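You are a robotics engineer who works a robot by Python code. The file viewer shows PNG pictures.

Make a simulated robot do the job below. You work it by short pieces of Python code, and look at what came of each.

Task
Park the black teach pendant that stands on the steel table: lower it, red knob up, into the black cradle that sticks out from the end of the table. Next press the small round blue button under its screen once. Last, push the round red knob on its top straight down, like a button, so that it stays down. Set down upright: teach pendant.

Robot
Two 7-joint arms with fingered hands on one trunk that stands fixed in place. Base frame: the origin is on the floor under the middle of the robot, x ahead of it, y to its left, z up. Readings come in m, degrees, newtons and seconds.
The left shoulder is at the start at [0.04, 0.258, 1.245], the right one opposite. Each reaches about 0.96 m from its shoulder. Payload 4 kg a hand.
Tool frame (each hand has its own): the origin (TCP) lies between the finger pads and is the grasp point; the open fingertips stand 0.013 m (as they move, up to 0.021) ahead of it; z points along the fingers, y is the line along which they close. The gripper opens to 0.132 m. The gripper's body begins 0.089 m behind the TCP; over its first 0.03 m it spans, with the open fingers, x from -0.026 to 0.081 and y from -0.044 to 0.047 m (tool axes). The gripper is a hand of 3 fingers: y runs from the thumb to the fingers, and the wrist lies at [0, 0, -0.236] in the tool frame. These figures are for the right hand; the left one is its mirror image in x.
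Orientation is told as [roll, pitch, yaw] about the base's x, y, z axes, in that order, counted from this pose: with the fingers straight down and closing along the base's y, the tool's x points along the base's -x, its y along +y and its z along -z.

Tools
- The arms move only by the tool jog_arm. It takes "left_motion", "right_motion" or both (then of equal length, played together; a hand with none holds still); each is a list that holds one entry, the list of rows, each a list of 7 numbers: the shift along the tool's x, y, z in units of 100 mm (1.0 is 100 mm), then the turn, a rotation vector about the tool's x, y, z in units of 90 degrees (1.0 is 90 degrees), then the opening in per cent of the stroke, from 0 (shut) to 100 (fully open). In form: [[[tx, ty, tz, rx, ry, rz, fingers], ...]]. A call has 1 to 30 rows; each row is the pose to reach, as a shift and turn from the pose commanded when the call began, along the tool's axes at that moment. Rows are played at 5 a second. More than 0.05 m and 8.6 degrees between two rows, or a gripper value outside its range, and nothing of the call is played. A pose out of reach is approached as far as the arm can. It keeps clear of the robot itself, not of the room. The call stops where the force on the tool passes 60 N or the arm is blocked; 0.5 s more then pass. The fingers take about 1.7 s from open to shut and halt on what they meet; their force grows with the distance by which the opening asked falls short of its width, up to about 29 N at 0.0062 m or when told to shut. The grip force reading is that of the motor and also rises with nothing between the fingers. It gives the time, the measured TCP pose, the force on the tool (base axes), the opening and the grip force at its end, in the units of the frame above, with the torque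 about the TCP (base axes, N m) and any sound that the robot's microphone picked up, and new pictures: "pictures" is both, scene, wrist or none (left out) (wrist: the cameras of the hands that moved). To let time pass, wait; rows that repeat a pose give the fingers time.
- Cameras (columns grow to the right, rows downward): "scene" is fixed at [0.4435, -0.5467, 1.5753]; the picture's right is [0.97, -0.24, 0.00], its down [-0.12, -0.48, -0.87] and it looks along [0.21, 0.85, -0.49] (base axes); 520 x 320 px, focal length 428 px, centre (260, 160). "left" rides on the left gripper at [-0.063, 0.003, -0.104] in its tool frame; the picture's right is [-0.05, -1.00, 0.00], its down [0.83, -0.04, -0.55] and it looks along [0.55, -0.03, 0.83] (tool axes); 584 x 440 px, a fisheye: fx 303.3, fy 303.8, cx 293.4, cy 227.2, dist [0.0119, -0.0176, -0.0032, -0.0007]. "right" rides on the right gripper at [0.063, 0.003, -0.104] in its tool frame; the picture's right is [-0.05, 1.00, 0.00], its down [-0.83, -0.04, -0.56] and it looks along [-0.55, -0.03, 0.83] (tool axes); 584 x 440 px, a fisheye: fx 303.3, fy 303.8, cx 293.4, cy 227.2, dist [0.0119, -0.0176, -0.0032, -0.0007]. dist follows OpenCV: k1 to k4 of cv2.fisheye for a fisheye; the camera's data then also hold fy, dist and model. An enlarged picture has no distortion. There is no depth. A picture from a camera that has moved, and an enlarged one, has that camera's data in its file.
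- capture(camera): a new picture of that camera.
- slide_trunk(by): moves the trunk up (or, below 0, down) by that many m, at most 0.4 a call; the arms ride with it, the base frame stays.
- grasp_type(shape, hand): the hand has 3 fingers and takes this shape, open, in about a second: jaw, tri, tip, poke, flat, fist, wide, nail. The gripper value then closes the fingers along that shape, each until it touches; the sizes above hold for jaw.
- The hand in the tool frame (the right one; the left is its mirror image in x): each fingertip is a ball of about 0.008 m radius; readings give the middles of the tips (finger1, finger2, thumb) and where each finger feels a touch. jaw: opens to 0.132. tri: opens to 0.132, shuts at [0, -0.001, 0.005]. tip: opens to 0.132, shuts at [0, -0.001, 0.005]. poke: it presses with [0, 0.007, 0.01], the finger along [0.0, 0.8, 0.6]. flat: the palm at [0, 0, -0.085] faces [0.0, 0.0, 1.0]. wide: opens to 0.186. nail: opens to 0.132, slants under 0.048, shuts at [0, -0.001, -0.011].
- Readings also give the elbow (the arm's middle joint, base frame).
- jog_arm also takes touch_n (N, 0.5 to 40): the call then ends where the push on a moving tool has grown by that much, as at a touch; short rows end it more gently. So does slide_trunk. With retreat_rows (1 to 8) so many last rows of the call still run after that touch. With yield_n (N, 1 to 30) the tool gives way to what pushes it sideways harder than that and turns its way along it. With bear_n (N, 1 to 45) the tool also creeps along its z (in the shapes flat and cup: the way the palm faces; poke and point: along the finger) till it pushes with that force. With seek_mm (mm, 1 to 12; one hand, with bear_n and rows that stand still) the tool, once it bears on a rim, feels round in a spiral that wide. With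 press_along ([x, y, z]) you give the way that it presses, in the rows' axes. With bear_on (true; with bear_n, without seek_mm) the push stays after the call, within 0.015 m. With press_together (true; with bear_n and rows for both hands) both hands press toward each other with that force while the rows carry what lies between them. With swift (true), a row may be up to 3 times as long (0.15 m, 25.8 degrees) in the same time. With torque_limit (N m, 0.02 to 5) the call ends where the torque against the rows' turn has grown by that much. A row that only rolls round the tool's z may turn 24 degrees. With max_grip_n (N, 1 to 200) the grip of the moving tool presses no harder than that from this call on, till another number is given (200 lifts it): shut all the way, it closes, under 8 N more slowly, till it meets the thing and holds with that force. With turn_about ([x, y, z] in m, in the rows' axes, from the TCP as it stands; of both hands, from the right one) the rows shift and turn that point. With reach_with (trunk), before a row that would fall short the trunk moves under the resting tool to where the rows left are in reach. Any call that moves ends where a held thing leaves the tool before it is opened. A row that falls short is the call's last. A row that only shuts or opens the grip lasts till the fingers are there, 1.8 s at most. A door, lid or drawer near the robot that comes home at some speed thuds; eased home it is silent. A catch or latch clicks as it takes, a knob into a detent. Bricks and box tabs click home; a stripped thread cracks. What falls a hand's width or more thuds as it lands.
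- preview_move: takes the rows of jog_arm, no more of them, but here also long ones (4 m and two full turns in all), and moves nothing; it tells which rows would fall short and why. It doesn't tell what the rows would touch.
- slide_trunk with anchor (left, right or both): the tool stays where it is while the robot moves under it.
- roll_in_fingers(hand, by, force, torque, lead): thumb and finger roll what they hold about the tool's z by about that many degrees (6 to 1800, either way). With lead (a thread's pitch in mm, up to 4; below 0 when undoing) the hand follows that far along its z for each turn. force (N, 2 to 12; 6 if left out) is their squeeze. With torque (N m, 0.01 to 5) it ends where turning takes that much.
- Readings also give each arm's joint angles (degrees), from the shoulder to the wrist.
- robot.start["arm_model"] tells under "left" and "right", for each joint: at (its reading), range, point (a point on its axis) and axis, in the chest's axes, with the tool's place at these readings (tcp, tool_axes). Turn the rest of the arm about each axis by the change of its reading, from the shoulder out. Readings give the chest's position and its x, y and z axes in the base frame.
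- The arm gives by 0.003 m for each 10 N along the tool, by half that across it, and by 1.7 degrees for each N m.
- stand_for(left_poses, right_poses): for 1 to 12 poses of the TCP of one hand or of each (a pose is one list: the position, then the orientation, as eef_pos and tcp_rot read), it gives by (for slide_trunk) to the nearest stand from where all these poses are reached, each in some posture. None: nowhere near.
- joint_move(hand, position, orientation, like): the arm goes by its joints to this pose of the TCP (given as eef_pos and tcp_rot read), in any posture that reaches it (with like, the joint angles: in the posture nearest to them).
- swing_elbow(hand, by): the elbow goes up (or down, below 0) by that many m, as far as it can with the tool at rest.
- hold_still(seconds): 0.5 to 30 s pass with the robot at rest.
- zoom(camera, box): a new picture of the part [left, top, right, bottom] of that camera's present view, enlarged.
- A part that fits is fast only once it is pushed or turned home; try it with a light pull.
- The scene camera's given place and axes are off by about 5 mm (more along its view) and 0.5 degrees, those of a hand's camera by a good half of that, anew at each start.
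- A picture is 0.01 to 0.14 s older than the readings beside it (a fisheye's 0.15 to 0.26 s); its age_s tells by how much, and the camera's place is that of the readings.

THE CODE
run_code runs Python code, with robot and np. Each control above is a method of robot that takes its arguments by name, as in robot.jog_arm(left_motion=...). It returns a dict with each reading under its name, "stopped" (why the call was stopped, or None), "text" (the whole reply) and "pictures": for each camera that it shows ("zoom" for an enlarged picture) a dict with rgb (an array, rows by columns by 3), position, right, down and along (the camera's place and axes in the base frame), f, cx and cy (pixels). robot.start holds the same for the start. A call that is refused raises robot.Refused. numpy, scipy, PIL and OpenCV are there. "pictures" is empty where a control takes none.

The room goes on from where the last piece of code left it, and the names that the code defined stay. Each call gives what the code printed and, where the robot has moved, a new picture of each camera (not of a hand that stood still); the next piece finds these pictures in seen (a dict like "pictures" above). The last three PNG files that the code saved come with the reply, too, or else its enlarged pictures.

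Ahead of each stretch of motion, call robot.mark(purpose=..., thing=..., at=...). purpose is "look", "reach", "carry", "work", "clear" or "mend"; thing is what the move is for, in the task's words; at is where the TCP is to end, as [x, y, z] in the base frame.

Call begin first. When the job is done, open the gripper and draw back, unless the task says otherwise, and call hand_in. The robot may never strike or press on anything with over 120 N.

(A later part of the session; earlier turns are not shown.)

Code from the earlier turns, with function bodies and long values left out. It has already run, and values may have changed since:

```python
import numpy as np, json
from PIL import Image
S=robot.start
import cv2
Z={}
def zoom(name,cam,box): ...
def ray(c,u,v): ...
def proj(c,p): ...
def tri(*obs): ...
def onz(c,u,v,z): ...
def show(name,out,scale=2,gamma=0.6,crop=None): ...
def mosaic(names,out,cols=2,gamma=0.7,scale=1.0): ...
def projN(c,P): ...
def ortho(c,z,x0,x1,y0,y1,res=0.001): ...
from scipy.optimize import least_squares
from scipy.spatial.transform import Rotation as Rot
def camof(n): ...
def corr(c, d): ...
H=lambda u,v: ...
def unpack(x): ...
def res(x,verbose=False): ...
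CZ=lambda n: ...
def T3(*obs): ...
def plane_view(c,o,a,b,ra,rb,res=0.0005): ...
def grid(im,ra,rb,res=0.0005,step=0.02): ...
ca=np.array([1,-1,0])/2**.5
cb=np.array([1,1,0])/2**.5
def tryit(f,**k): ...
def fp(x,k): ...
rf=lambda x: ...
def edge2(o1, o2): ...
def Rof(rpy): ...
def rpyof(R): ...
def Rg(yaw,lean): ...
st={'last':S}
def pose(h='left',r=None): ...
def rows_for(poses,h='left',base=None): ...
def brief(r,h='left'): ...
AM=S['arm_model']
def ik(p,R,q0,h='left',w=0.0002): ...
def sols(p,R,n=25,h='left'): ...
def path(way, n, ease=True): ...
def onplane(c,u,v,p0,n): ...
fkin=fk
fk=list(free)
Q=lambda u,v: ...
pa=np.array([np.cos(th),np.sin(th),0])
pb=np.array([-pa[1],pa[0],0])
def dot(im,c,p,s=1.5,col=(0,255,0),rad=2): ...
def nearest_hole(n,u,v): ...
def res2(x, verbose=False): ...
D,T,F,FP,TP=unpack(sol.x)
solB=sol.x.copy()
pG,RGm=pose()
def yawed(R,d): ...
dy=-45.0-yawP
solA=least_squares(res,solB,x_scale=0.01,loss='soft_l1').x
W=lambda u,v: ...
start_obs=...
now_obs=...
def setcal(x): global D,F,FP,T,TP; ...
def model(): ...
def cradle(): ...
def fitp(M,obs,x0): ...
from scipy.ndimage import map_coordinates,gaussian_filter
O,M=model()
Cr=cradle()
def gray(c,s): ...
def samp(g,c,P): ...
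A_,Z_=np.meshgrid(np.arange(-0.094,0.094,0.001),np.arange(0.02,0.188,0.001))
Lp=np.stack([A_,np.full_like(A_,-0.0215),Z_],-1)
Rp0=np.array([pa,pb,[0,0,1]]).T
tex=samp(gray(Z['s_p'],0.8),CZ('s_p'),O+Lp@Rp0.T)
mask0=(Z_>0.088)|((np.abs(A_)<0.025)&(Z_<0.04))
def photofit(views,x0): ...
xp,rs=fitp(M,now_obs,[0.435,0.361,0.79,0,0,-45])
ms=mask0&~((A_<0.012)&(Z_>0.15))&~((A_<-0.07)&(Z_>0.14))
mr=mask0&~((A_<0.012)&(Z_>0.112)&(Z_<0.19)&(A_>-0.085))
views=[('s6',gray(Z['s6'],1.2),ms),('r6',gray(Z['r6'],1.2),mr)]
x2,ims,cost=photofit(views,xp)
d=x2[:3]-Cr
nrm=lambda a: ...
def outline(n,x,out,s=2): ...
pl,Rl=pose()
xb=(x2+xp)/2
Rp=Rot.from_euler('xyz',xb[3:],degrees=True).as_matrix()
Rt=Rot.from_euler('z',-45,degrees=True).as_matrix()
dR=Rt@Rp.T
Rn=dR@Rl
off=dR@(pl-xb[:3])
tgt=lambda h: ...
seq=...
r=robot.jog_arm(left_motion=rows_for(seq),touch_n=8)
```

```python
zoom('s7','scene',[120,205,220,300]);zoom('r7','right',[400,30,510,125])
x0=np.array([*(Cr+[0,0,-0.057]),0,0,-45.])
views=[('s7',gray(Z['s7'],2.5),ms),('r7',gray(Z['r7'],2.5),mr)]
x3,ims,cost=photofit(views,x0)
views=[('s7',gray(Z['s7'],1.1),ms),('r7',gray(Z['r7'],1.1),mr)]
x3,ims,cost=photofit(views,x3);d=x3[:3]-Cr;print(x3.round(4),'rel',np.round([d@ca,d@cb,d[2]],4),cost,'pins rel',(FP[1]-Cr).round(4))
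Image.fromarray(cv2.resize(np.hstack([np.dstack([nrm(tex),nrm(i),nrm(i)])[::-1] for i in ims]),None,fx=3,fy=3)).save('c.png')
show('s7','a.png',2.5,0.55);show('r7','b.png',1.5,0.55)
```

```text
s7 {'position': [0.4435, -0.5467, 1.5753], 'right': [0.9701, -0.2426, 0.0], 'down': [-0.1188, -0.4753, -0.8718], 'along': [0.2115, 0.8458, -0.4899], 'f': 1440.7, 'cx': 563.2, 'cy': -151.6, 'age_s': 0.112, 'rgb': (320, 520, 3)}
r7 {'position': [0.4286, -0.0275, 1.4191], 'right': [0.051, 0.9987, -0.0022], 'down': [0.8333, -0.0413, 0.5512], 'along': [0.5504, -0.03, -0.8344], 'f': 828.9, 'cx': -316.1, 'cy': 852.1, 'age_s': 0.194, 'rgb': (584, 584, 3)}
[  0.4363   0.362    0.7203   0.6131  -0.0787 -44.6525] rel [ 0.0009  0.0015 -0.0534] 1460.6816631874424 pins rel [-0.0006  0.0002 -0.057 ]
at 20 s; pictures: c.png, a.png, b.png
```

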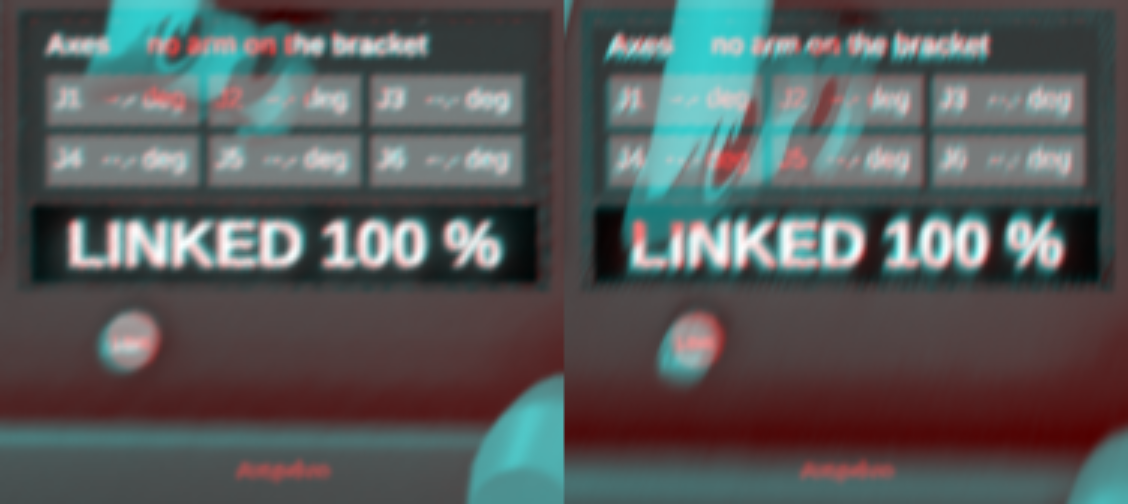

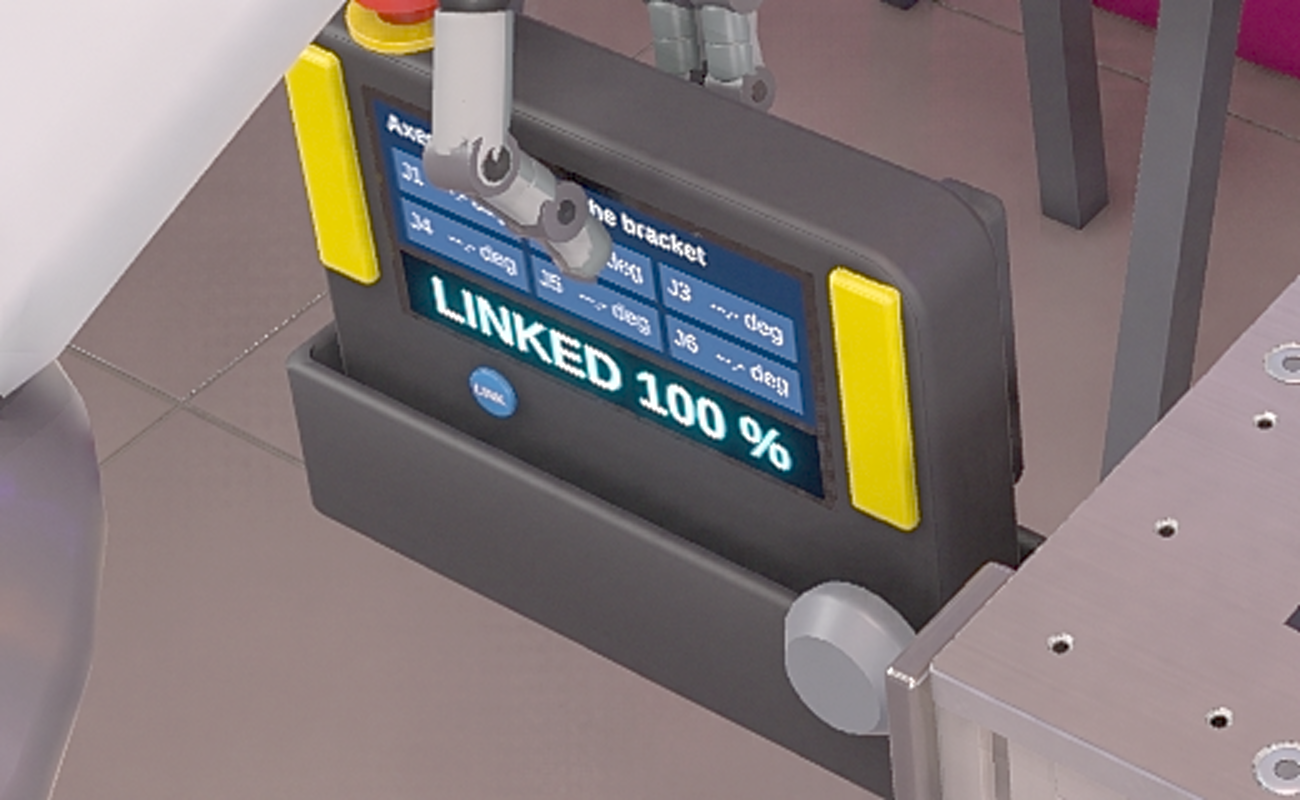

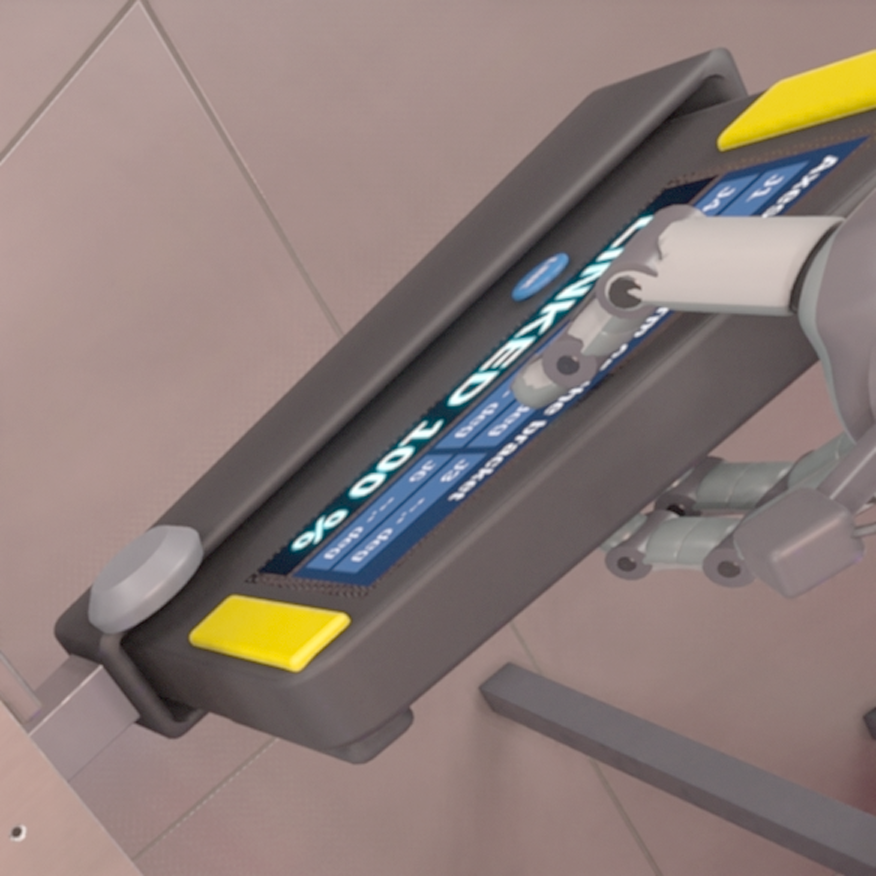

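```python
pl,Rl=pose()
r=robot.jog_arm(left_motion=rows_for([(pl-[0,0,dz],Rl,0) for dz in (0.002,0.0035,0.0045)]),touch_n=14);st['last']=r;brief(r)
```

```text
stopped: None | t 21.1
  eef_pos [0.4345, 0.3624, 0.8781]
  tcp_rot [1.3, -16.0, -45.1]
  ft_force [-0.9, 1.0, -0.5]
  ft_torque [-0.05, 0.12, -0.02]
  opening 0.0376
  gripper_force 28.7
  fingertips [[-0.0116, 0.0258, 0.0057], [0.0124, 0.0262, 0.0046], [-0.0001, -0.0268, 0.0036]]
  joint angles [83.2, 87.1, -99.6, 113.0, -95.2, 54.9, -109.3]
  elbow [0.0848, 0.594, 1.2287]
  chest [0.0031, 0.0018, 1.2505]
  * left_touch [[-0.012, 0.0211, 0.0051], [0.0115, 0.0205, 0.0053], [0.0002, -0.0214, 0.0036]]
  * left joints allow a turn about the tool's z of [60.0, -280.0]
at 21 s; pictures: scene
```

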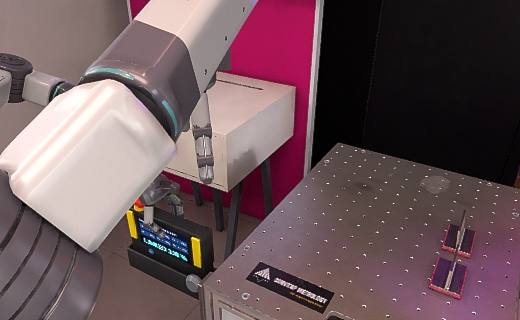

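```python
pl,Rl=pose();ez=np.array([0,0,1.])
Pb=np.array([*x3[:2],x3[2]]);blue=Pb+ca*M['blue'][0]+cb*M['blue'][1]+ez*M['blue'][2];print('blue',blue)
def Rpress(tilt,lean):  # start from the upright grasp, lean in the pendant's plane, then swing z toward the face
    return Rot.from_rotvec(ca*np.radians(tilt)).as_matrix()@Rg(-45,lean)
Rb=Rpress(60,16);print(Rb[:,2],Rb[:,1],'press dir in tool',Rb.T@cb,rpyof(Rb))
L=lambda a,b,z:np.array([Pb[0],Pb[1],0])+ca*a+cb*b+ez*z
so=L(-0.052,-0.105,0.815)
way=[(pl,Rl,58),(pl+[0,0,0.05]-ca*0.004,Rl,58),(L(-0.012,-0.02,0.965),Rpress(14,16),58),(L(-0.03,-0.095,0.935),Rpress(38,16),58),(so,Rb,58)]
seq=[(pl,Rl,58)]+path(way,16)
q=np.array(st['last']['left_joint angles'])
for p,R,g in seq:
    q,e=ik(p,R,q) if False else (q,0)
    tp_=[p+R@t for t in ([0.012,0.046,0.005],[-0.012,0.046,0.005],[0,-0.046,0.004])]
    print(np.round([(p-Pb)@ca,(p-Pb)@cb,p[2]],3),[np.round([(t-Pb)@ca,(t-Pb)@cb,t[2]],3).tolist() for t in tp_[::2]])
print(robot.preview_move(left_motion=rows_for(seq+[(blue+cb*0.005,Rb,58)]))['text'])
fk,fk_=fkin,fk
sols(blue,Rb,20)
fk=fk_
```

```text
blue [0.38396875 0.37973421 0.79727158]
[ 0.78355521  0.39374512 -0.48063085] [0.35355339 0.35355339 0.8660254 ] press dir in tool [0.23870895 0.5        0.83247705] [ 60.97039556  -7.92164213 -58.94608728]
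max step 0.0279 6.8
[-0.002 -0.001  0.878] [[-0.012, 0.045, 0.871], [-0.0, -0.047, 0.873]]
[-0.002 -0.     0.889] [[-0.013, 0.046, 0.882], [-0.001, -0.046, 0.884]]
[-0.004 -0.     0.909] [[-0.014, 0.046, 0.902], [-0.003, -0.046, 0.904]]
[-0.006 -0.002  0.932] [[-0.016, 0.045, 0.925], [-0.005, -0.047, 0.927]]
[-0.008 -0.008  0.952] [[-0.019, 0.039, 0.949], [-0.007, -0.053, 0.944]]
[-0.011 -0.018  0.964] [[-0.021, 0.029, 0.967], [-0.01, -0.062, 0.951]]
[-0.014 -0.03   0.964] [[-0.025, 0.016, 0.97], [-0.013, -0.073, 0.946]]
[-0.018 -0.05   0.959] [[-0.028, -0.004, 0.97], [-0.017, -0.09, 0.938]]
[-0.022 -0.07   0.952] [[-0.032, -0.026, 0.967], [-0.02, -0.109, 0.927]]
[-0.026 -0.087  0.943] [[-0.036, -0.044, 0.962], [-0.025, -0.123, 0.914]]
[-0.031 -0.096  0.932] [[-0.041, -0.055, 0.955], [-0.03, -0.129, 0.9]]
[-0.037 -0.101  0.914] [[-0.047, -0.063, 0.94], [-0.035, -0.131, 0.879]]
[-0.042 -0.105  0.887] [[-0.052, -0.069, 0.916], [-0.041, -0.132, 0.849]]
[-0.046 -0.107  0.86 ] [[-0.056, -0.073, 0.892], [-0.045, -0.131, 0.82]]
[-0.049 -0.106  0.837] [[-0.059, -0.074, 0.871], [-0.048, -0.128, 0.797]]
[-0.051 -0.106  0.822] [[-0.061, -0.075, 0.857], [-0.05, -0.126, 0.781]]
[-0.052 -0.105  0.815] [[-0.062, -0.075, 0.851], [-0.051, -0.125, 0.773]]
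left hand would fall short: row 9, 10, 11, 12, 13, 14, 15, 16, 17, 18 (row 9: joint 4 at its end (1 is at the shoulder); short by 0.007 m and 2.0 degrees; another posture of the arm reaches the last pose; with reach_with the robot looks for a place from which the rows are in reach)
left fingertips at the last pose, as now bent (base frame): [[0.407, 0.385, 0.814], [0.395, 0.405, 0.811], [0.381, 0.376, 0.767]]
[  53.   71. -123.  122.  -33.  -85.  146.] elbow [0.126 0.572 1.146] margin 22.0
[  47.   72. -116.  122.  -34.  -84.  144.] elbow [0.115 0.573 1.14 ] margin 22.0
[ 14.  72. -81. 121. -39. -80. 137.] elbow [0.065 0.572 1.116] margin 23.0
[-38.  11.  -5. 119. -58. -37.  85.] elbow [-0.168  0.319  0.983] margin 25.0
[-38.  -2.  -0. 119. -55. -29.  72.] elbow [-0.168  0.245  0.977] margin 21.0
[-37.  -4.   0. 119. -55. -28.  70.] elbow [-0.167  0.237  0.977] margin 19.0
[-37.  -7.   1. 119. -54. -26.  66.] elbow [-0.164  0.219  0.977] margin 16.0
[-35. -19.   5. 121. -44. -21.  46.] elbow [-0.145  0.152  0.981] margin 4.0
[-34. -23.   6. 122. -38. -20.  37.] elbow [-0.134  0.129  0.984] margin 0.0
[-34. -23.   6. 122. -38. -20.  37.] elbow [-0.134  0.129  0.984] margin 0.0
[-34. -23.   6. 122. -38. -20.  37.] elbow [-0.134  0.129  0.984] margin 0.0
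[-34. -23.   6. 122. -38. -20.  37.] elbow [-0.134  0.129  0.984] margin 0.0
[-34. -23.   6. 122. -38. -20.  37.] elbow [-0.134  0.129  0.984] margin 0.0
[-34. -23.   6. 122. -38. -20.  37.] elbow [-0.134  0.129  0.984] margin 0.0
[ 49.  73. -99. 132. 159.  85. -53.] elbow [0.124 0.574 1.15 ] margin 5.0
[ 21.  74. -70. 132. 156.  82. -59.] elbow [0.084 0.576 1.132] margin 8.0
[  7.  72. -55. 133. 154.  79. -63.] elbow [0.06  0.574 1.121] margin 10.0
[ -39.   19.    7.  133.  151.   43. -114.] elbow [-0.163  0.372  0.998] margin 11.0
[ -34.  -23.   25.  125. -163.   20.  170.] elbow [-0.141  0.138  0.984] margin 0.0
at 21 s; pictures: scene
```

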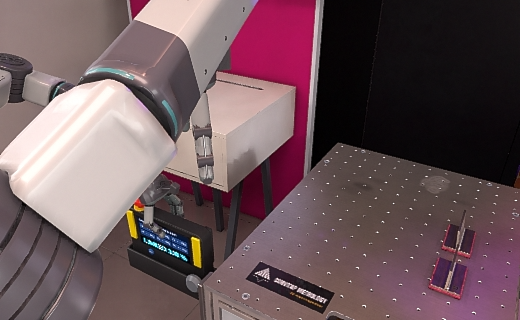

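```python
pl,Rl=pose()
up=pl+[0,0,0.095]-ca*0.008
robot.mark(purpose='clear',thing='teach pendant',at=up.round(4).tolist())
seq=[(pl,Rl,56)]+[(pl+(up-pl)*s,Rl,56) for s in (0.1,0.35,0.65,0.88,1)]
print(robot.preview_move(left_motion=rows_for(seq))['text'])
r=robot.jog_arm(left_motion=rows_for(seq),pictures='both');st['last']=r;brief(r)
Z['l8']=r['pictures']['left']
zoom('l8_a','left',[190,0,410,330]);zoom('s8','scene',[120,185,220,300])
```

```text
every row is in reach
left fingertips at the last pose, as now bent (base frame): [[0.456, 0.377, 0.967], [0.44, 0.394, 0.96], [0.411, 0.348, 0.963]]
stopped: None | t 25.2
  eef_pos [0.428, 0.3699, 0.9702]
  tcp_rot [1.1, -15.8, -44.9]
  ft_force [0.3, -1.0, -0.2]
  ft_torque [-0.01, 0.03, 0.01]
  opening 0.0729
  gripper_force 0.0
  fingertips [[-0.0114, 0.0452, 0.0051], [0.0117, 0.0446, 0.0051], [-0.0007, -0.0457, 0.0036]]
  joint angles [87.8, 92.3, -91.1, 117.6, -89.3, 67.1, -110.6]
  elbow [0.0598, 0.5971, 1.2452]
  chest [0.003, 0.0017, 1.2504]
  * left joints allow a turn about the tool's z of [60.0, -280.0]
l8_a {'position': [0.4525, 0.3484, 1.087], 'right': [-0.6683, -0.7439, -0.0057], 'down': [-0.7093, 0.6349, 0.3061], 'along': [-0.224, 0.2087, -0.952], 'f': 427.2, 'cx': 277.9, 'cy': 425.6, 'age_s': 0.191, 'rgb': (584, 584, 3)}
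s8 {'position': [0.4435, -0.5467, 1.5753], 'right': [0.9701, -0.2426, 0.0], 'down': [-0.1188, -0.4753, -0.8718], 'along': [0.2115, 0.8458, -0.4899], 'f': 1190.1, 'cx': 510.4, 'cy': -69.6, 'age_s': 0.093, 'rgb': (320, 520, 3)}
at 25 s; pictures: scene, left, 071_zoom.png, 072_zoom.png
```

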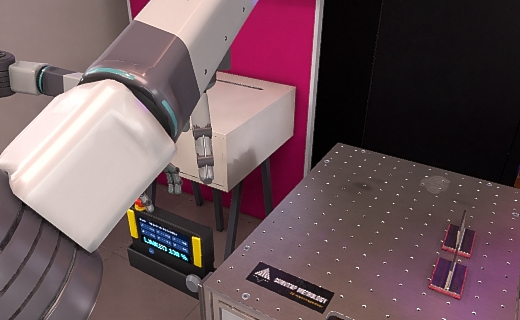

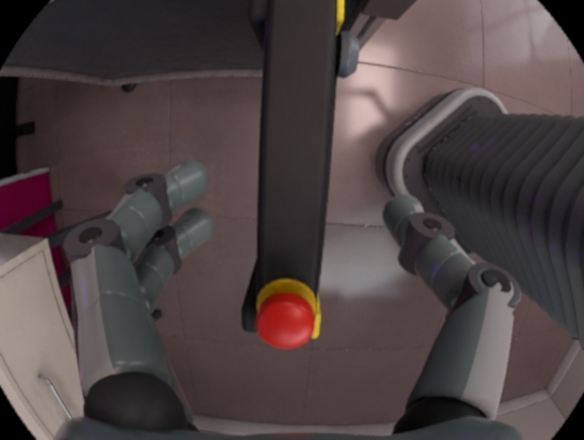

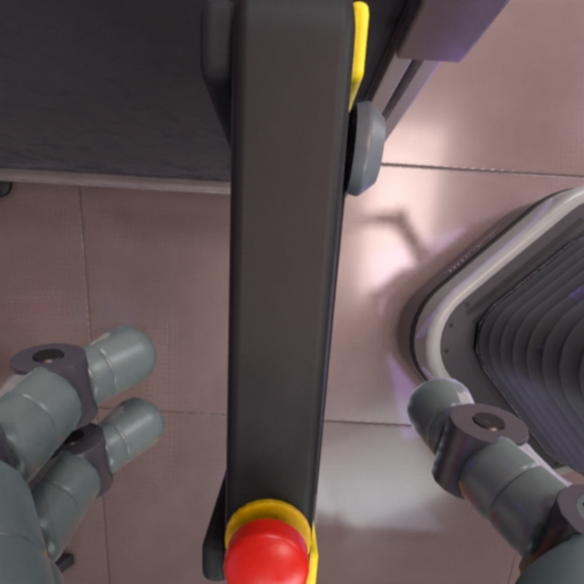

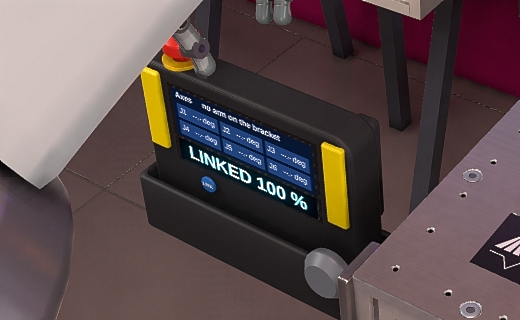

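```python
robot.mark(purpose='reach',thing='small round blue button',at=blue.round(4).tolist())
r=robot.grasp_type(shape='poke',hand='left');st['last']=r;brief(r);print(r['text'])
zoom('r9','right',[400,20,584,200]);zoom('s9','scene',[120,150,220,250])
```

```text
stopped: None | t 26.8
  eef_pos [0.4281, 0.3699, 0.9703]
  tcp_rot [1.1, -15.8, -44.9]
  ft_force [-0.1, -0.2, -0.4]
  ft_torque [0.0, 0.0, 0.02]
  opening 0.0003
  gripper_force 0.1
  fingertips [[-0.0123, 0.0154, -0.0183], [0.0116, 0.0151, -0.018], [-0.0003, 0.0251, -0.0136]]
  joint angles [87.8, 92.3, -91.1, 117.6, -89.3, 67.1, -110.6]
  elbow [0.0598, 0.5971, 1.2452]
  chest [0.0031, 0.0017, 1.2504]
clock: 26.8
left_eef_pos: [0.4281, 0.3699, 0.9703]
left_tcp_rot: [1.1, -15.8, -44.9]
left_ft_force: [-0.1, -0.2, -0.4]
left_ft_torque: [0.0, 0.0, 0.02]
left_opening: 0.0003
left_gripper_force: 0.1
left_shape: poke
left_fingertips: [[-0.0123, 0.0154, -0.0183], [0.0116, 0.0151, -0.018], [-0.0003, 0.0251, -0.0136]]
left_joint angles: [87.8, 92.3, -91.1, 117.6, -89.3, 67.1, -110.6]
left_elbow: [0.0598, 0.5971, 1.2452]
right_eef_pos: [0.4902, -0.031, 1.3135]
right_tcp_rot: [-0.1, 0.1, 0.1]
right_ft_force: [0.3, 0.2, -0.4]
right_ft_torque: [-0.04, 0.01, 0.01]
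right_opening: 0.1321
right_gripper_force: 0.0
right_shape: jaw
right_fingertips: [[0.0118, 0.075, 0.0053], [-0.0118, 0.0744, 0.0048], [0.0004, -0.0752, 0.0045]]
right_joint angles: [124.1, 19.4, -86.0, 71.2, -67.3, 110.9, 147.0]
right_elbow: [0.3275, -0.338, 1.4103]
trunk travel left (down, up): [-0.277, 0.185]
chest position: [0.0031, 0.0017, 1.2504]
chest axes: [[0.9958, -0.0001, -0.0919], [0.0, 1.0, -0.0016], [0.0919, 0.0016, 0.9958]]
r9 {'position': [0.4262, -0.0284, 1.4201], 'right': [0.0518, 0.9987, -0.0015], 'down': [0.8317, -0.0423, 0.5536], 'along': [0.5528, -0.03, -0.8328], 'f': 284.7, 'cx': -26.8, 'cy': 610.4, 'age_s': 0.183, 'rgb': (584, 584, 3)}
s9 {'position': [0.4435, -0.5467, 1.5753], 'right': [0.9701, -0.2426, 0.0], 'down': [-0.1188, -0.4753, -0.8718], 'along': [0.2115, 0.8458, -0.4899], 'f': 1368.6, 'cx': 548.0, 'cy': 32.0, 'age_s': 0.1, 'rgb': (320, 520, 3)}
at 27 s; pictures: scene, left, 075_zoom.png, 076_zoom.png
```

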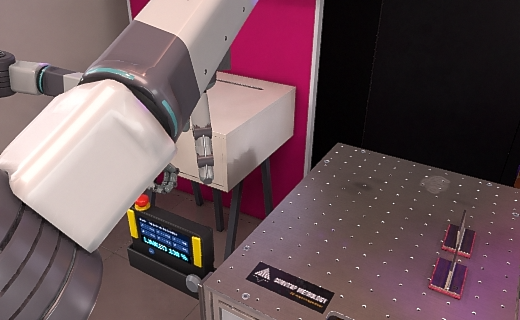

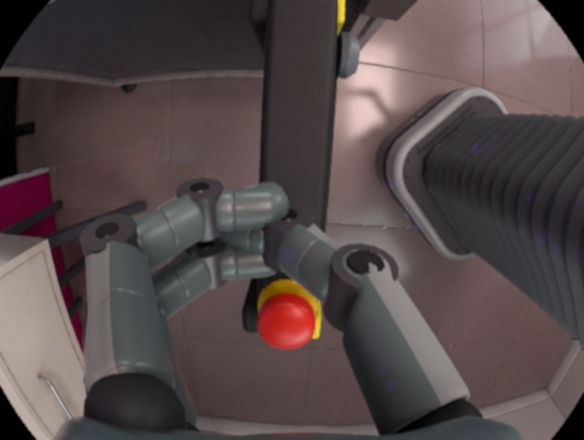

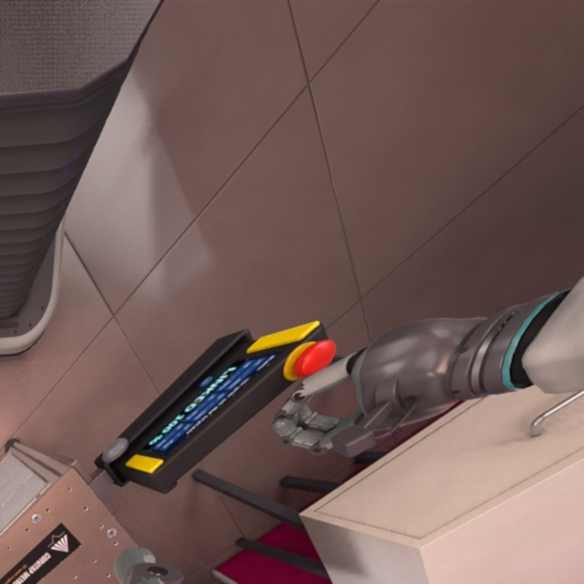

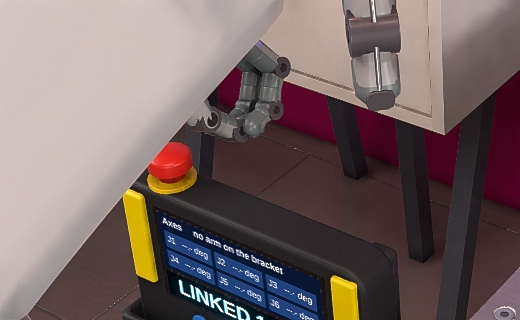

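```python
pl,Rl=pose()
zoom('l9','left',[150,150,400,330]);
p=proj(corr(S['pictures']['right'],D['right']),pl);print(p)
zoom('r9','right',[int(p[0])-35,int(p[1])-35,int(p[0])+35,int(p[1])+35]);zoom('s9','scene',[135,160,195,205])
c=CZ('l9')
im=(255*(c['rgb']/255.)**0.6).astype(np.uint8);im=cv2.resize(im,None,fx=1.5,fy=1.5,interpolation=cv2.INTER_CUBIC)
for t in st['last']['left_fingertips']:
    p=pl+Rl@np.array(t);dist=(p-c['position'])@c['along'];dot(im,c,p,col=(255,255,0),rad=int(0.008*c['f']/dist*1.5))
dot(im,c,pl+Rl@[0,0.007,0.01],col=(0,255,0),rad=4)
Image.fromarray(im).save('a.png')
for n,o,s in(('r9','b.png',1.5),('s9','c.png',2)):
    c=CZ(n);im=(255*(c['rgb']/255.)**0.6).astype(np.uint8);im=cv2.resize(im,None,fx=s,fy=s,interpolation=cv2.INTER_CUBIC)
    for t in st['last']['left_fingertips']:
        p=pl+Rl@np.array(t);dist=(p-c['position'])@c['along'];dot(im,c,p,s,col=(255,255,0),rad=int(0.008*c['f']/dist*s))
    dot(im,c,pl+Rl@[0,0.007,0.01],s,col=(0,255,0),rad=4);Image.fromarray(im).save(o)
cl=corr(seen['left'],D['left'])
for nm,uv,x in(('thumb PIP',(367,263),-0.010),('thumb DIP',(293,217),-0.009),('f1 PIP',(108,230),-0.022),('f1 DIP',(200,186),-0.021)):
    print(nm,(Rl.T@(onplane(cl,*uv,pl+Rl[:,0]*x,Rl[:,0])-pl)).round(4))
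```

```text
l9 {'position': [0.4526, 0.3483, 1.0871], 'right': [-0.6685, -0.7437, -0.0059], 'down': [-0.7093, 0.635, 0.3059], 'along': [-0.2237, 0.2087, -0.9521], 'f': 638.6, 'cx': 340.2, 'cy': 259.7, 'age_s': 0.198, 'rgb': (584, 584, 3)}
[520.14803238  74.46380839]
r9 {'position': [0.4262, -0.0284, 1.4201], 'right': [0.0518, 0.9987, -0.0015], 'down': [0.8317, -0.0423, 0.5536], 'along': [0.5528, -0.03, -0.8328], 'f': 790.8, 'cx': -616.7, 'cy': 912.9, 'age_s': 0.183, 'rgb': (584, 584, 3)}
s9 {'position': [0.4435, -0.5467, 1.5753], 'right': [0.9701, -0.2426, 0.0], 'down': [-0.1188, -0.4753, -0.8718], 'along': [0.2115, 0.8458, -0.4899], 'f': 3041.4, 'cx': 935.6, 'cy': 0.0, 'age_s': 0.1, 'rgb': (320, 520, 3)}
thumb PIP [-0.01   -0.0189 -0.0393]
thumb DIP [-0.009   0.0029 -0.0144]
f1 PIP [-0.022   0.0543 -0.0458]
f1 DIP [-0.021   0.0348 -0.0166]
at 27 s; pictures: a.png, b.png, c.png
```

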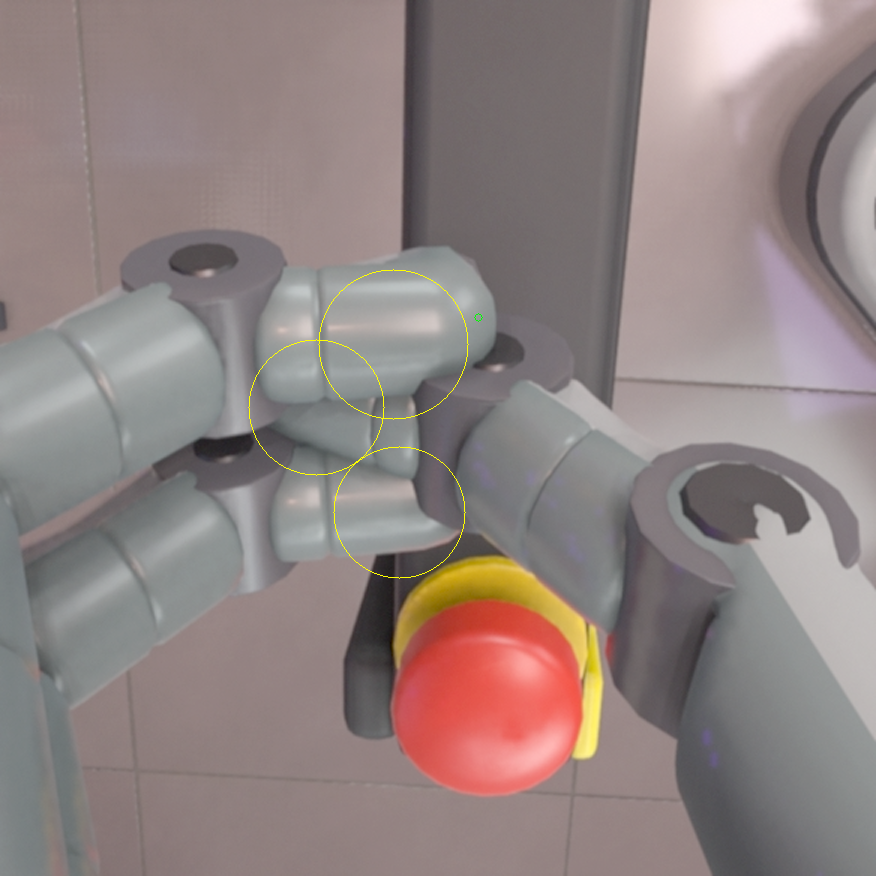

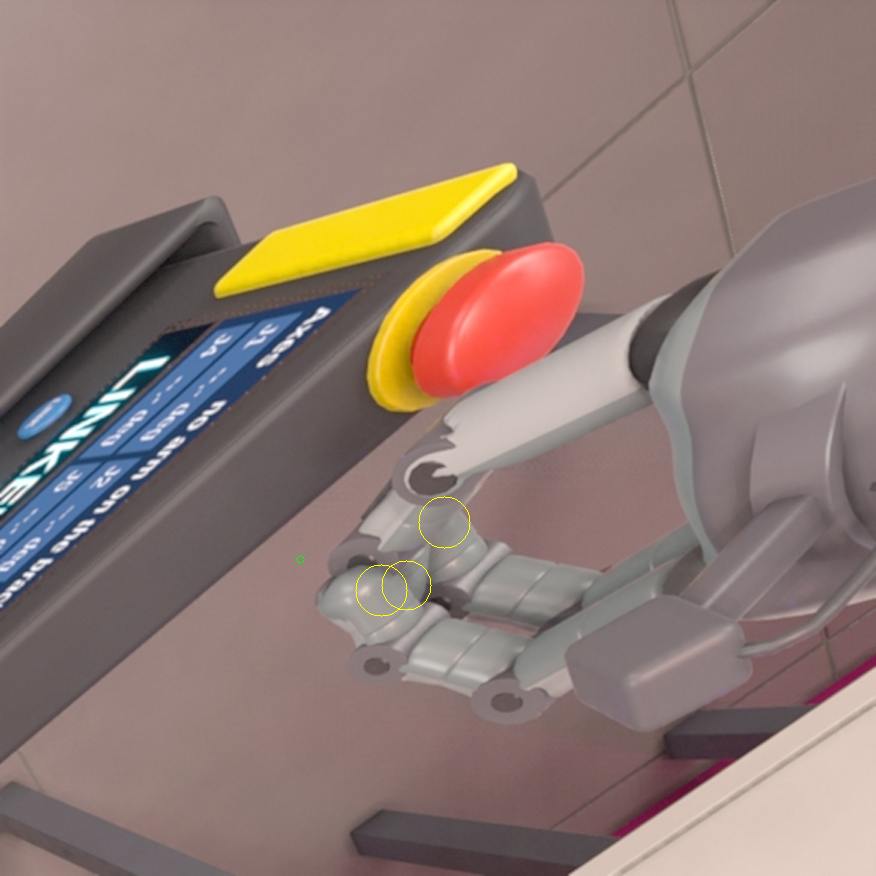

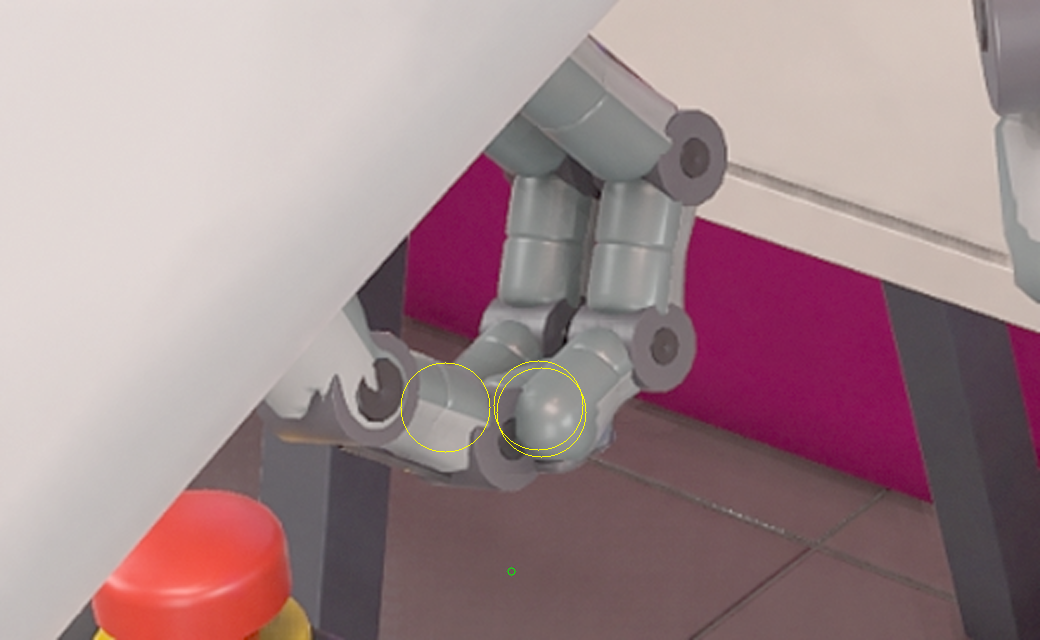

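```python
r=robot.jog_arm(left_motion=[[[0,0,0,0,0,0,100]]],pictures='wrist');st['last']=r;brief(r)
```

```text
stopped: None | t 27.1
  eef_pos [0.4281, 0.3699, 0.9703]
  tcp_rot [1.1, -15.8, -44.9]
  ft_force [0.9, -0.6, -0.1]
  ft_torque [-0.01, 0.0, 0.0]
  opening 0.0003
  gripper_force 0.0
  fingertips [[-0.0115, 0.0162, -0.0207], [0.0116, 0.0167, -0.02], [-0.0005, 0.0261, -0.0163]]
  joint angles [87.8, 92.3, -91.1, 117.6, -89.3, 67.1, -110.6]
  elbow [0.0598, 0.5971, 1.2452]
  chest [0.0031, 0.0017, 1.2504]
  * left_mean force [-0.08, -0.13, 0.16]
  * right_mean force [0.06, 0.12, -0.09]
  * left joints allow a turn about the tool's z of [60.0, -280.0]
at 27 s; pictures: scene
```

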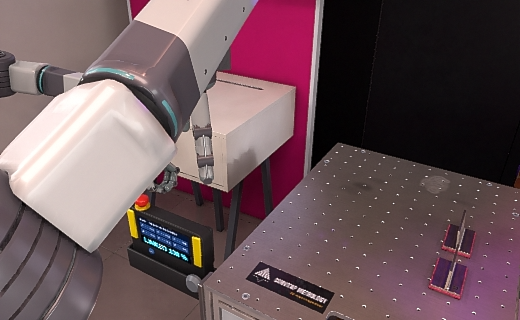

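```python
r=robot.hold_still(seconds=1.0);st['last']=r;brief(r)
```

```text
stopped: None | t 28.1
  eef_pos [0.4281, 0.3699, 0.9703]
  tcp_rot [1.1, -15.8, -44.9]
  ft_force [-0.2, 0.4, 0.0]
  ft_torque [-0.01, -0.02, 0.0]
  opening 0.0003
  gripper_force 0.0
  fingertips [[-0.0115, 0.0162, -0.0207], [0.0116, 0.0167, -0.02], [-0.0005, 0.0261, -0.0163]]
  joint angles [87.8, 92.3, -91.1, 117.6, -89.3, 67.1, -110.6]
  elbow [0.0598, 0.5971, 1.2452]
  chest [0.0031, 0.0017, 1.2504]
  * left_mean force [-0.06, 0.02, 0.1]
  * right_mean force [0.15, -0.17, -0.36]
at 28 s; pictures: scene
```

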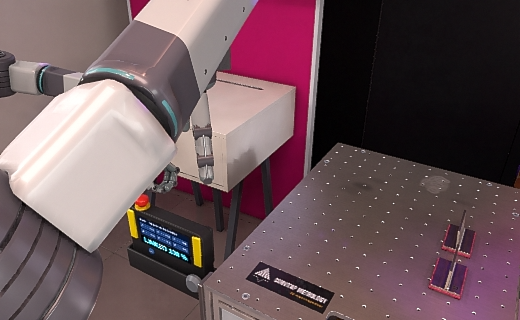

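```python
r=robot.jog_arm(left_motion=[[[0,0,0,0,0,0,0]]],pictures='wrist');st['last']=r;brief(r)
zoom('l9','left',[60,130,480,440]);
```

```text
stopped: None | t 28.6
  eef_pos [0.4281, 0.3699, 0.9703]
  tcp_rot [1.1, -15.8, -44.9]
  ft_force [-0.1, 1.0, -0.3]
  ft_torque [0.0, -0.02, 0.0]
  opening 0.0003
  gripper_force 0.0
  fingertips [[-0.0115, 0.0162, -0.0207], [0.0116, 0.0167, -0.02], [-0.0005, 0.0261, -0.0163]]
  joint angles [87.8, 92.3, -91.1, 117.6, -89.3, 67.1, -110.6]
  elbow [0.0598, 0.5971, 1.2452]
  chest [0.0031, 0.0017, 1.2504]
  * left_mean force [0.35, -0.1, 0.32]
  * right_mean force [0.48, -0.38, 0.37]
  * left joints allow a turn about the tool's z of [60.0, -280.0]
l9 {'position': [0.4526, 0.3484, 1.0871], 'right': [-0.6684, -0.7437, -0.0059], 'down': [-0.7093, 0.635, 0.3059], 'along': [-0.2237, 0.2087, -0.9521], 'f': 264.9, 'cx': 345.6, 'cy': 190.5, 'age_s': 0.19, 'rgb': (584, 584, 3)}
at 29 s; pictures: scene, 086_zoom.png
```

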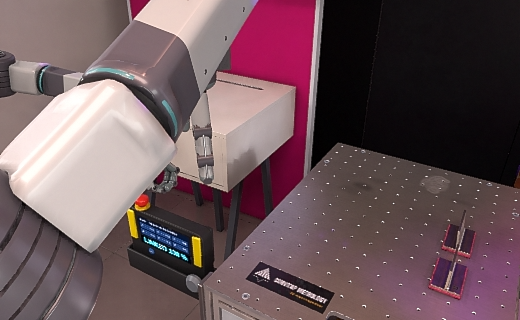

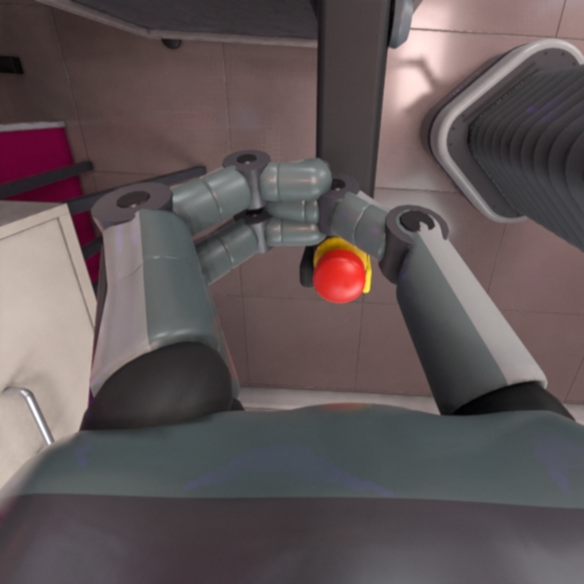

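```python
fk_=fk;fk=fkin
def hand_spheres(h):
    sx=1 if h=='right' else -1;S_=[]
    def chain(pts,r,tag):
        for a,b in zip(pts,pts[1:]):
            for s in (0,0.5): S_.append((np.array(a)*(1-s)+np.array(b)*s,r,tag))
        S_.append((np.array(pts[-1]),0.008,tag+'tip'))
    chain([[0,-0.032,-0.09],[0,-0.058,-0.045],[0,-0.072,-0.017],[0,-0.075,0.004]],0.011,'t')
    for x,t in((0.012,'p'),(-0.012,'m')): chain([[x,0.032,-0.09],[x,0.058,-0.045],[x,0.071,-0.017],[x,0.074,0.005]],0.011,t)
    for y in(-0.02,0.02):
        for z in(-0.11,-0.13): S_.append((np.array([0,y,z]),0.03,'palm'))
    S_.append((np.array([sx*0.07,0,-0.113]),0.027,'cam'))
    for z in(-0.17,-0.2,-0.24): S_.append((np.array([0,0,z]),0.045,'wrist'))
    return S_
def boxd(p,lo,hi):
    d=np.maximum(np.maximum(np.array(lo)-p,p-np.array(hi)),0);return np.linalg.norm(d)
def loc(p): return np.array([(p-Pb)@ca,(p-Pb)@cb,p[2]])
BOX={'pend':([-0.127,-0.021,0.72],[0.127,0.034,0.918]),'pad':([-0.125,-0.027,0.815],[-0.098,-0.02,0.912]),'pad2':([0.098,-0.027,0.815],[0.125,-0.02,0.912]),'knob':([-0.104,-0.019,0.918],[-0.066,0.019,0.947]),'cradle':([-0.141,-0.036,0.705],[0.141,0.034,0.775]),'grey':([0.085,-0.056,0.75],[0.137,-0.033,0.802]),'table':([0.18,-0.125,0],[1.3,0.8,0.887])}
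def clear(p,R,h,skip=()):
    best=(9,)
    for c_,r_,t in hand_spheres(h):
        if t in skip: continue
        w=loc(p+R@c_)
        for k,(lo,hi) in BOX.items():
            d=boxd(w,lo,hi)-r_
            if d<best[0]: best=(round(d,4),t,k)
    return best
TIP={'t':np.array([0,-0.075,0.004]),'p':np.array([0.012,0.074,0.005]),'m':np.array([-0.012,0.074,0.005])}
cands=[]
for h in('left','right'):
    q0=np.array(st['last'][h+'_joint angles']);rg=np.array(AM[h]['range']);Rc=pose(h)[1];out=[]
    for az in range(0,91,15):
      for el in(20,35,50):
        z=np.array([np.cos(np.radians(az))*np.cos(np.radians(el)),np.sin(np.radians(az))*np.cos(np.radians(el)),-np.sin(np.radians(el))])
        y0=np.cross(ez,z);y0/=np.linalg.norm(y0)
        for roll in range(-180,180,20):
            y=Rot.from_rotvec(z*np.radians(roll)).apply(y0);R=np.array([np.cross(y,z),y,z]).T;d=R.T@cb
            t='t' if d[1]<0 else ('p' if d[0]>0 else 'm')
            p=blue-cb*0.005-R@TIP[t];c_=clear(p,R,h,skip=(t+'tip',))
            if c_[0]<0.008 or d[2]<0.6: continue
            ang=np.degrees(Rot.from_matrix(Rc.T@R).magnitude())
            if ang>125: continue
            q,e=ik(p,R,q0,h,w=0.003)
            if e>5e-3: continue
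            out.append((np.linalg.norm(q-q0).round(0),az,el,roll,t,d.round(2).tolist(),round(ang),c_,q.round(0).tolist(),np.minimum(q-rg[:,0],rg[:,1]-q).min().round(0)))
    out.sort(key=lambda o:o[0]);print(h,len(out))
    for o in out[:14]: print(*o)
```

```text
left 0
right 0
at 29 s; pictures: none, as the robot has not moved
```

```python
def clear(p,R,h,t0):
    best=(9,)
    for c_,r_,t in hand_spheres(h):
        own=t.startswith(t0) and t!='palm'
        w=loc(p+R@c_)
        for k,(lo,hi) in BOX.items():
            if own and k=='pend' and c_[2]>-0.012: continue
            d=boxd(w,lo,hi)-r_
            if d<best[0]: best=(round(float(d),4),t,k)
    return best
for h in('left','right'):
    q0=np.array(st['last'][h+'_joint angles']);rg=np.array(AM[h]['range']);Rc=pose(h)[1];out=[]
    for az in range(0,91,15):
      for el in(20,35,50):
        z=np.array([np.cos(np.radians(az))*np.cos(np.radians(el)),np.sin(np.radians(az))*np.cos(np.radians(el)),-np.sin(np.radians(el))])
        y0=np.cross(ez,z);y0/=np.linalg.norm(y0)
        for roll in range(-180,180,20):
            y=Rot.from_rotvec(z*np.radians(roll)).apply(y0);R=np.array([np.cross(y,z),y,z]).T;d=R.T@cb
            t='t' if d[1]<0 else ('p' if d[0]>0 else 'm')
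            ang=np.degrees(Rot.from_matrix(Rc.T@R).magnitude())
            if ang>125 or d[2]<0.6: continue
            p=blue-cb*0.007-R@TIP[t];c_=clear(p,R,h,t)
            if c_[0]<0.006: continue
            q,e=ik(p,R,q0,h,w=0.003)
            if e>1e-2: continue
            out.append((np.linalg.norm(q-q0).round(0),az,el,roll,t,d.round(2).tolist(),round(ang),c_,q.round(0).tolist(),np.minimum(q-rg[:,0],rg[:,1]-q).min().round(0)))
    out.sort(key=lambda o:o[0]);print(h,len(out))
    for o in out[:16]: print(*o)
```

```text
left 50
84.0 60 50 -180 p [0.74, 0.26, 0.62] 91 (0.0069, 'mtip', 'cradle') [78.0, 71.0, -119.0, 131.0, -156.0, 91.0, -132.0] 8.0
95.0 75 35 -140 p [0.7, 0.06, 0.71] 120 (0.0063, 'mtip', 'cradle') [93.0, 50.0, -134.0, 123.0, -138.0, 106.0, -148.0] 9.0
96.0 60 50 120 p [0.15, 0.77, 0.62] 50 (0.006, 'mtip', 'pend') [67.0, 57.0, -110.0, 123.0, -155.0, 96.0, -67.0] 9.0
97.0 45 50 140 p [0.59, 0.49, 0.64] 69 (0.0062, 'mtip', 'cradle') [87.0, 62.0, -136.0, 131.0, -164.0, 85.0, -90.0] 0.0
98.0 45 50 160 p [0.72, 0.26, 0.64] 85 (0.007, 'mtip', 'cradle') [96.0, 66.0, -144.0, 133.0, -164.0, 82.0, -111.0] 0.0
100.0 45 50 120 p [0.38, 0.66, 0.64] 54 (0.0073, 'mtip', 'cradle') [78.0, 60.0, -126.0, 129.0, -164.0, 88.0, -72.0] 0.0
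112.0 75 35 120 m [-0.18, 0.68, 0.71] 63 (0.0069, 'ptip', 'pend') [66.0, 43.0, -113.0, 110.0, -150.0, 112.0, -52.0] 3.0
115.0 90 20 140 m [-0.27, 0.7, 0.66] 82 (0.009, 'ptip', 'pend') [75.0, 26.0, -130.0, 92.0, -124.0, 115.0, -54.0] 0.0
118.0 60 50 80 m [-0.38, 0.68, 0.62] 49 (0.0117, 'ptip', 'pend') [61.0, 54.0, -102.0, 119.0, -156.0, 98.0, -31.0] 8.0
124.0 60 35 100 m [-0.16, 0.59, 0.79] 59 (0.0063, 'ptip', 'pend') [64.0, 46.0, -114.0, 115.0, -164.0, 109.0, -41.0] 0.0
124.0 75 35 100 m [-0.41, 0.58, 0.71] 64 (0.0122, 'ptip', 'pend') [63.0, 41.0, -109.0, 106.0, -151.0, 112.0, -35.0] 3.0
126.0 90 20 120 m [-0.49, 0.56, 0.66] 81 (0.0141, 'm', 'cradle') [72.0, 25.0, -126.0, 87.0, -127.0, 115.0, -38.0] 0.0
127.0 45 50 60 m [-0.38, 0.66, 0.64] 48 (0.0073, 'ptip', 'cradle') [62.0, 58.0, -104.0, 124.0, -164.0, 91.0, -22.0] 0.0
128.0 75 20 120 m [-0.28, 0.51, 0.81] 78 (0.0093, 'ptip', 'pend') [72.0, 27.0, -131.0, 97.0, -139.0, 115.0, -40.0] 0.0
130.0 60 50 60 m [-0.59, 0.51, 0.62] 59 (0.0095, 'ptip', 'cradle') [60.0, 52.0, -97.0, 117.0, -155.0, 98.0, -15.0] 9.0
135.0 60 35 80 m [-0.35, 0.5, 0.79] 61 (0.0109, 'ptip', 'pend') [62.0, 44.0, -111.0, 112.0, -164.0, 109.0, -24.0] 0.0
right 53
118.0 30 50 0 m [-0.74, 0.26, 0.62] 50 (0.0069, 'ptip', 'cradle') [75.0, -21.0, -109.0, 69.0, -146.0, 61.0, 172.0] 0.0
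123.0 60 50 40 m [-0.73, 0.28, 0.62] 45 (0.0088, 'ptip', 'cradle') [68.0, -10.0, -104.0, 69.0, -139.0, 39.0, 172.0] 0.0
124.0 45 50 20 m [-0.72, 0.26, 0.64] 47 (0.007, 'ptip', 'cradle') [68.0, -13.0, -103.0, 72.0, -149.0, 52.0, 172.0] 0.0
132.0 60 50 -40 t [-0.4, -0.67, 0.62] 106 (0.0143, 'ttip', 'cradle') [69.0, -23.0, -110.0, 67.0, -144.0, 45.0, 106.0] 0.0
132.0 60 50 -20 t [-0.61, -0.5, 0.62] 88 (0.014, 't', 'pend') [61.0, -23.0, -101.0, 65.0, -148.0, 49.0, 117.0] 0.0
134.0 75 35 40 t [-0.7, -0.06, 0.71] 65 (0.0143, 'ttip', 'cradle') [63.0, -16.0, -98.0, 69.0, -144.0, 29.0, 160.0] 7.0
135.0 75 35 60 m [-0.68, 0.18, 0.71] 57 (0.0092, 'ptip', 'cradle') [52.0, -4.0, -94.0, 61.0, -125.0, 16.0, 145.0] 19.0
136.0 60 50 -60 t [-0.15, -0.77, 0.62] 124 (0.0143, 'ttip', 'cradle') [75.0, -23.0, -117.0, 69.0, -141.0, 41.0, 93.0] 0.0
136.0 75 35 20 t [-0.64, -0.3, 0.71] 76 (0.0143, 'ttip', 'cradle') [64.0, -16.0, -102.0, 71.0, -149.0, 29.0, 149.0] 7.0
136.0 90 20 140 m [-0.27, 0.7, 0.66] 84 (0.009, 'ptip', 'pend') [29.0, -5.0, -80.0, 58.0, -66.0, 19.0, 134.0] 18.0
139.0 60 50 60 m [-0.59, 0.51, 0.62] 40 (0.0095, 'ptip', 'cradle') [44.0, -6.0, -81.0, 74.0, -156.0, 50.0, 172.0] 0.0
140.0 75 35 0 t [-0.5, -0.5, 0.71] 91 (0.0143, 'ttip', 'cradle') [66.0, -16.0, -107.0, 73.0, -155.0, 27.0, 138.0] 7.0
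141.0 75 35 80 m [-0.58, 0.4, 0.71] 55 (0.0131, 'ptip', 'cradle') [44.0, -3.0, -86.0, 65.0, -134.0, 20.0, 163.0] 9.0
141.0 90 20 120 m [-0.49, 0.56, 0.66] 75 (0.0141, 'm', 'cradle') [27.0, -7.0, -75.0, 53.0, -65.0, 23.0, 107.0] 16.0
142.0 90 20 60 t [-0.73, -0.14, 0.66] 75 (0.0126, 'mtip', 'pad') [43.0, -7.0, -84.0, 64.0, -81.0, 18.0, 84.0] 16.0
143.0 60 50 0 t [-0.74, -0.26, 0.62] 71 (0.0133, 't', 'pend') [46.0, -23.0, -85.0, 63.0, -160.0, 54.0, 120.0] 0.0
at 29 s; pictures: none, as the robot has not moved
```

```python
def Rz_(az,el,roll):
    z=np.array([np.cos(np.radians(az))*np.cos(np.radians(el)),np.sin(np.radians(az))*np.cos(np.radians(el)),-np.sin(np.radians(el))])
    y0=np.cross(ez,z);y0/=np.linalg.norm(y0);y=Rot.from_rotvec(z*np.radians(roll)).apply(y0);return np.array([np.cross(y,z),y,z]).T
pr,Rr=pose('right');rg=np.array(AM['right']['range'])
for az,el,roll in [(75,35,0),(75,30,10),(70,28,0),(75,25,0),(80,30,10),(68,22,0)]:
    R=Rz_(az,el,roll);p=blue-cb*0.007-R@TIP['t'];so=p-cb*0.055+ez*0.012
    seq=path([(pr,Rr,100),(so*0.75+pr*0.25-cb*0.03,(Rot.from_matrix(Rr)*Rot.from_rotvec(Rot.from_matrix(Rr.T@R).as_rotvec()*0.85)).as_matrix(),100),(so,R,100)],21)
    q,e=ik(p,R,np.array([55,-5,-95,65,-140,25,140.]),'right',w=0.003)
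    print((az,el,roll),(R.T@cb).round(2),clear(p,R,'right','t'),clear(p+cb*0.014,R,'right','t'),q.round(0),fk(q,'right',full=True)[2][3].round(2))
    print('   ',robot.preview_move(right_motion=rows_for(seq+[(p-cb*0.02,R,100),(p+cb*0.015,R,100)],'right'))['text'].split('\n')[0])
```

```text
max step 0.0407 7.4
(75, 35, 0) [-0.5  -0.5   0.71] (0.0143, 'ttip', 'cradle') (0.0019, 't', 'pend') [  61.  -14. -102.   73. -153.   28.  130.] [ 0.3  -0.15  1.06]
    every row is in reach
max step 0.0404 7.1
(75, 30, 10) [-0.51 -0.42  0.75] (0.0143, 'ttip', 'cradle') (0.0025, 't', 'pend') [  54.  -11.  -96.   74. -159.   26.  134.] [ 0.28 -0.16  1.03]
    every row is in reach
max step 0.0409 7.5
(70, 28, 0) [-0.43 -0.42  0.8 ] (0.0143, 'ttip', 'cradle') (0.0036, 't', 'pend') [  24.  -11.  -69.   73. -164.   28.   88.] [ 0.16 -0.17  0.94]
    right hand would fall short: row 16, 17, 18, 19, 20, 21, 22, 23 (row 16: joint 5, 7 at its end (1 is at the shoulder); short by 0.011 m and 2.0 degrees; another posture of the arm reaches the last pose; with reach_with the robot looks for a place from which the rows are in reach)
max step 0.0407 7.9
(75, 25, 0) [-0.37 -0.5   0.78] (0.0143, 'ttip', 'cradle') (0.0035, 't', 'pend') [  45.   -7.  -89.   74. -164.   20.  116.] [ 0.25 -0.18  0.99]
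    every row is in reach
max step 0.0402 7.4
(80, 30, 10) [-0.5  -0.49  0.71] (0.0143, 'ttip', 'cradle') (0.0019, 't', 'pend') [  60.  -11. -101.   72. -149.   20.  130.] [ 0.3  -0.16  1.05]
    every row is in reach
max step 0.041 7.6
(68, 22, 0) [-0.34 -0.39  0.85] (0.0143, 'ttip', 'cradle') (0.0046, 't', 'pend') [  18.  -11.  -65.   71. -164.   19.   80.] [ 0.12 -0.16  0.93]
    right hand would fall short: row 15, 16, 17, 18, 19, 20, 21, 22, 23 (row 15: joint 5, 7 at its end (1 is at the shoulder); short by 0.039 m and 4.0 degrees; another posture of the arm reaches the last pose; with reach_with the robot looks for a place from which the rows are in reach)
at 29 s; pictures: scene
```

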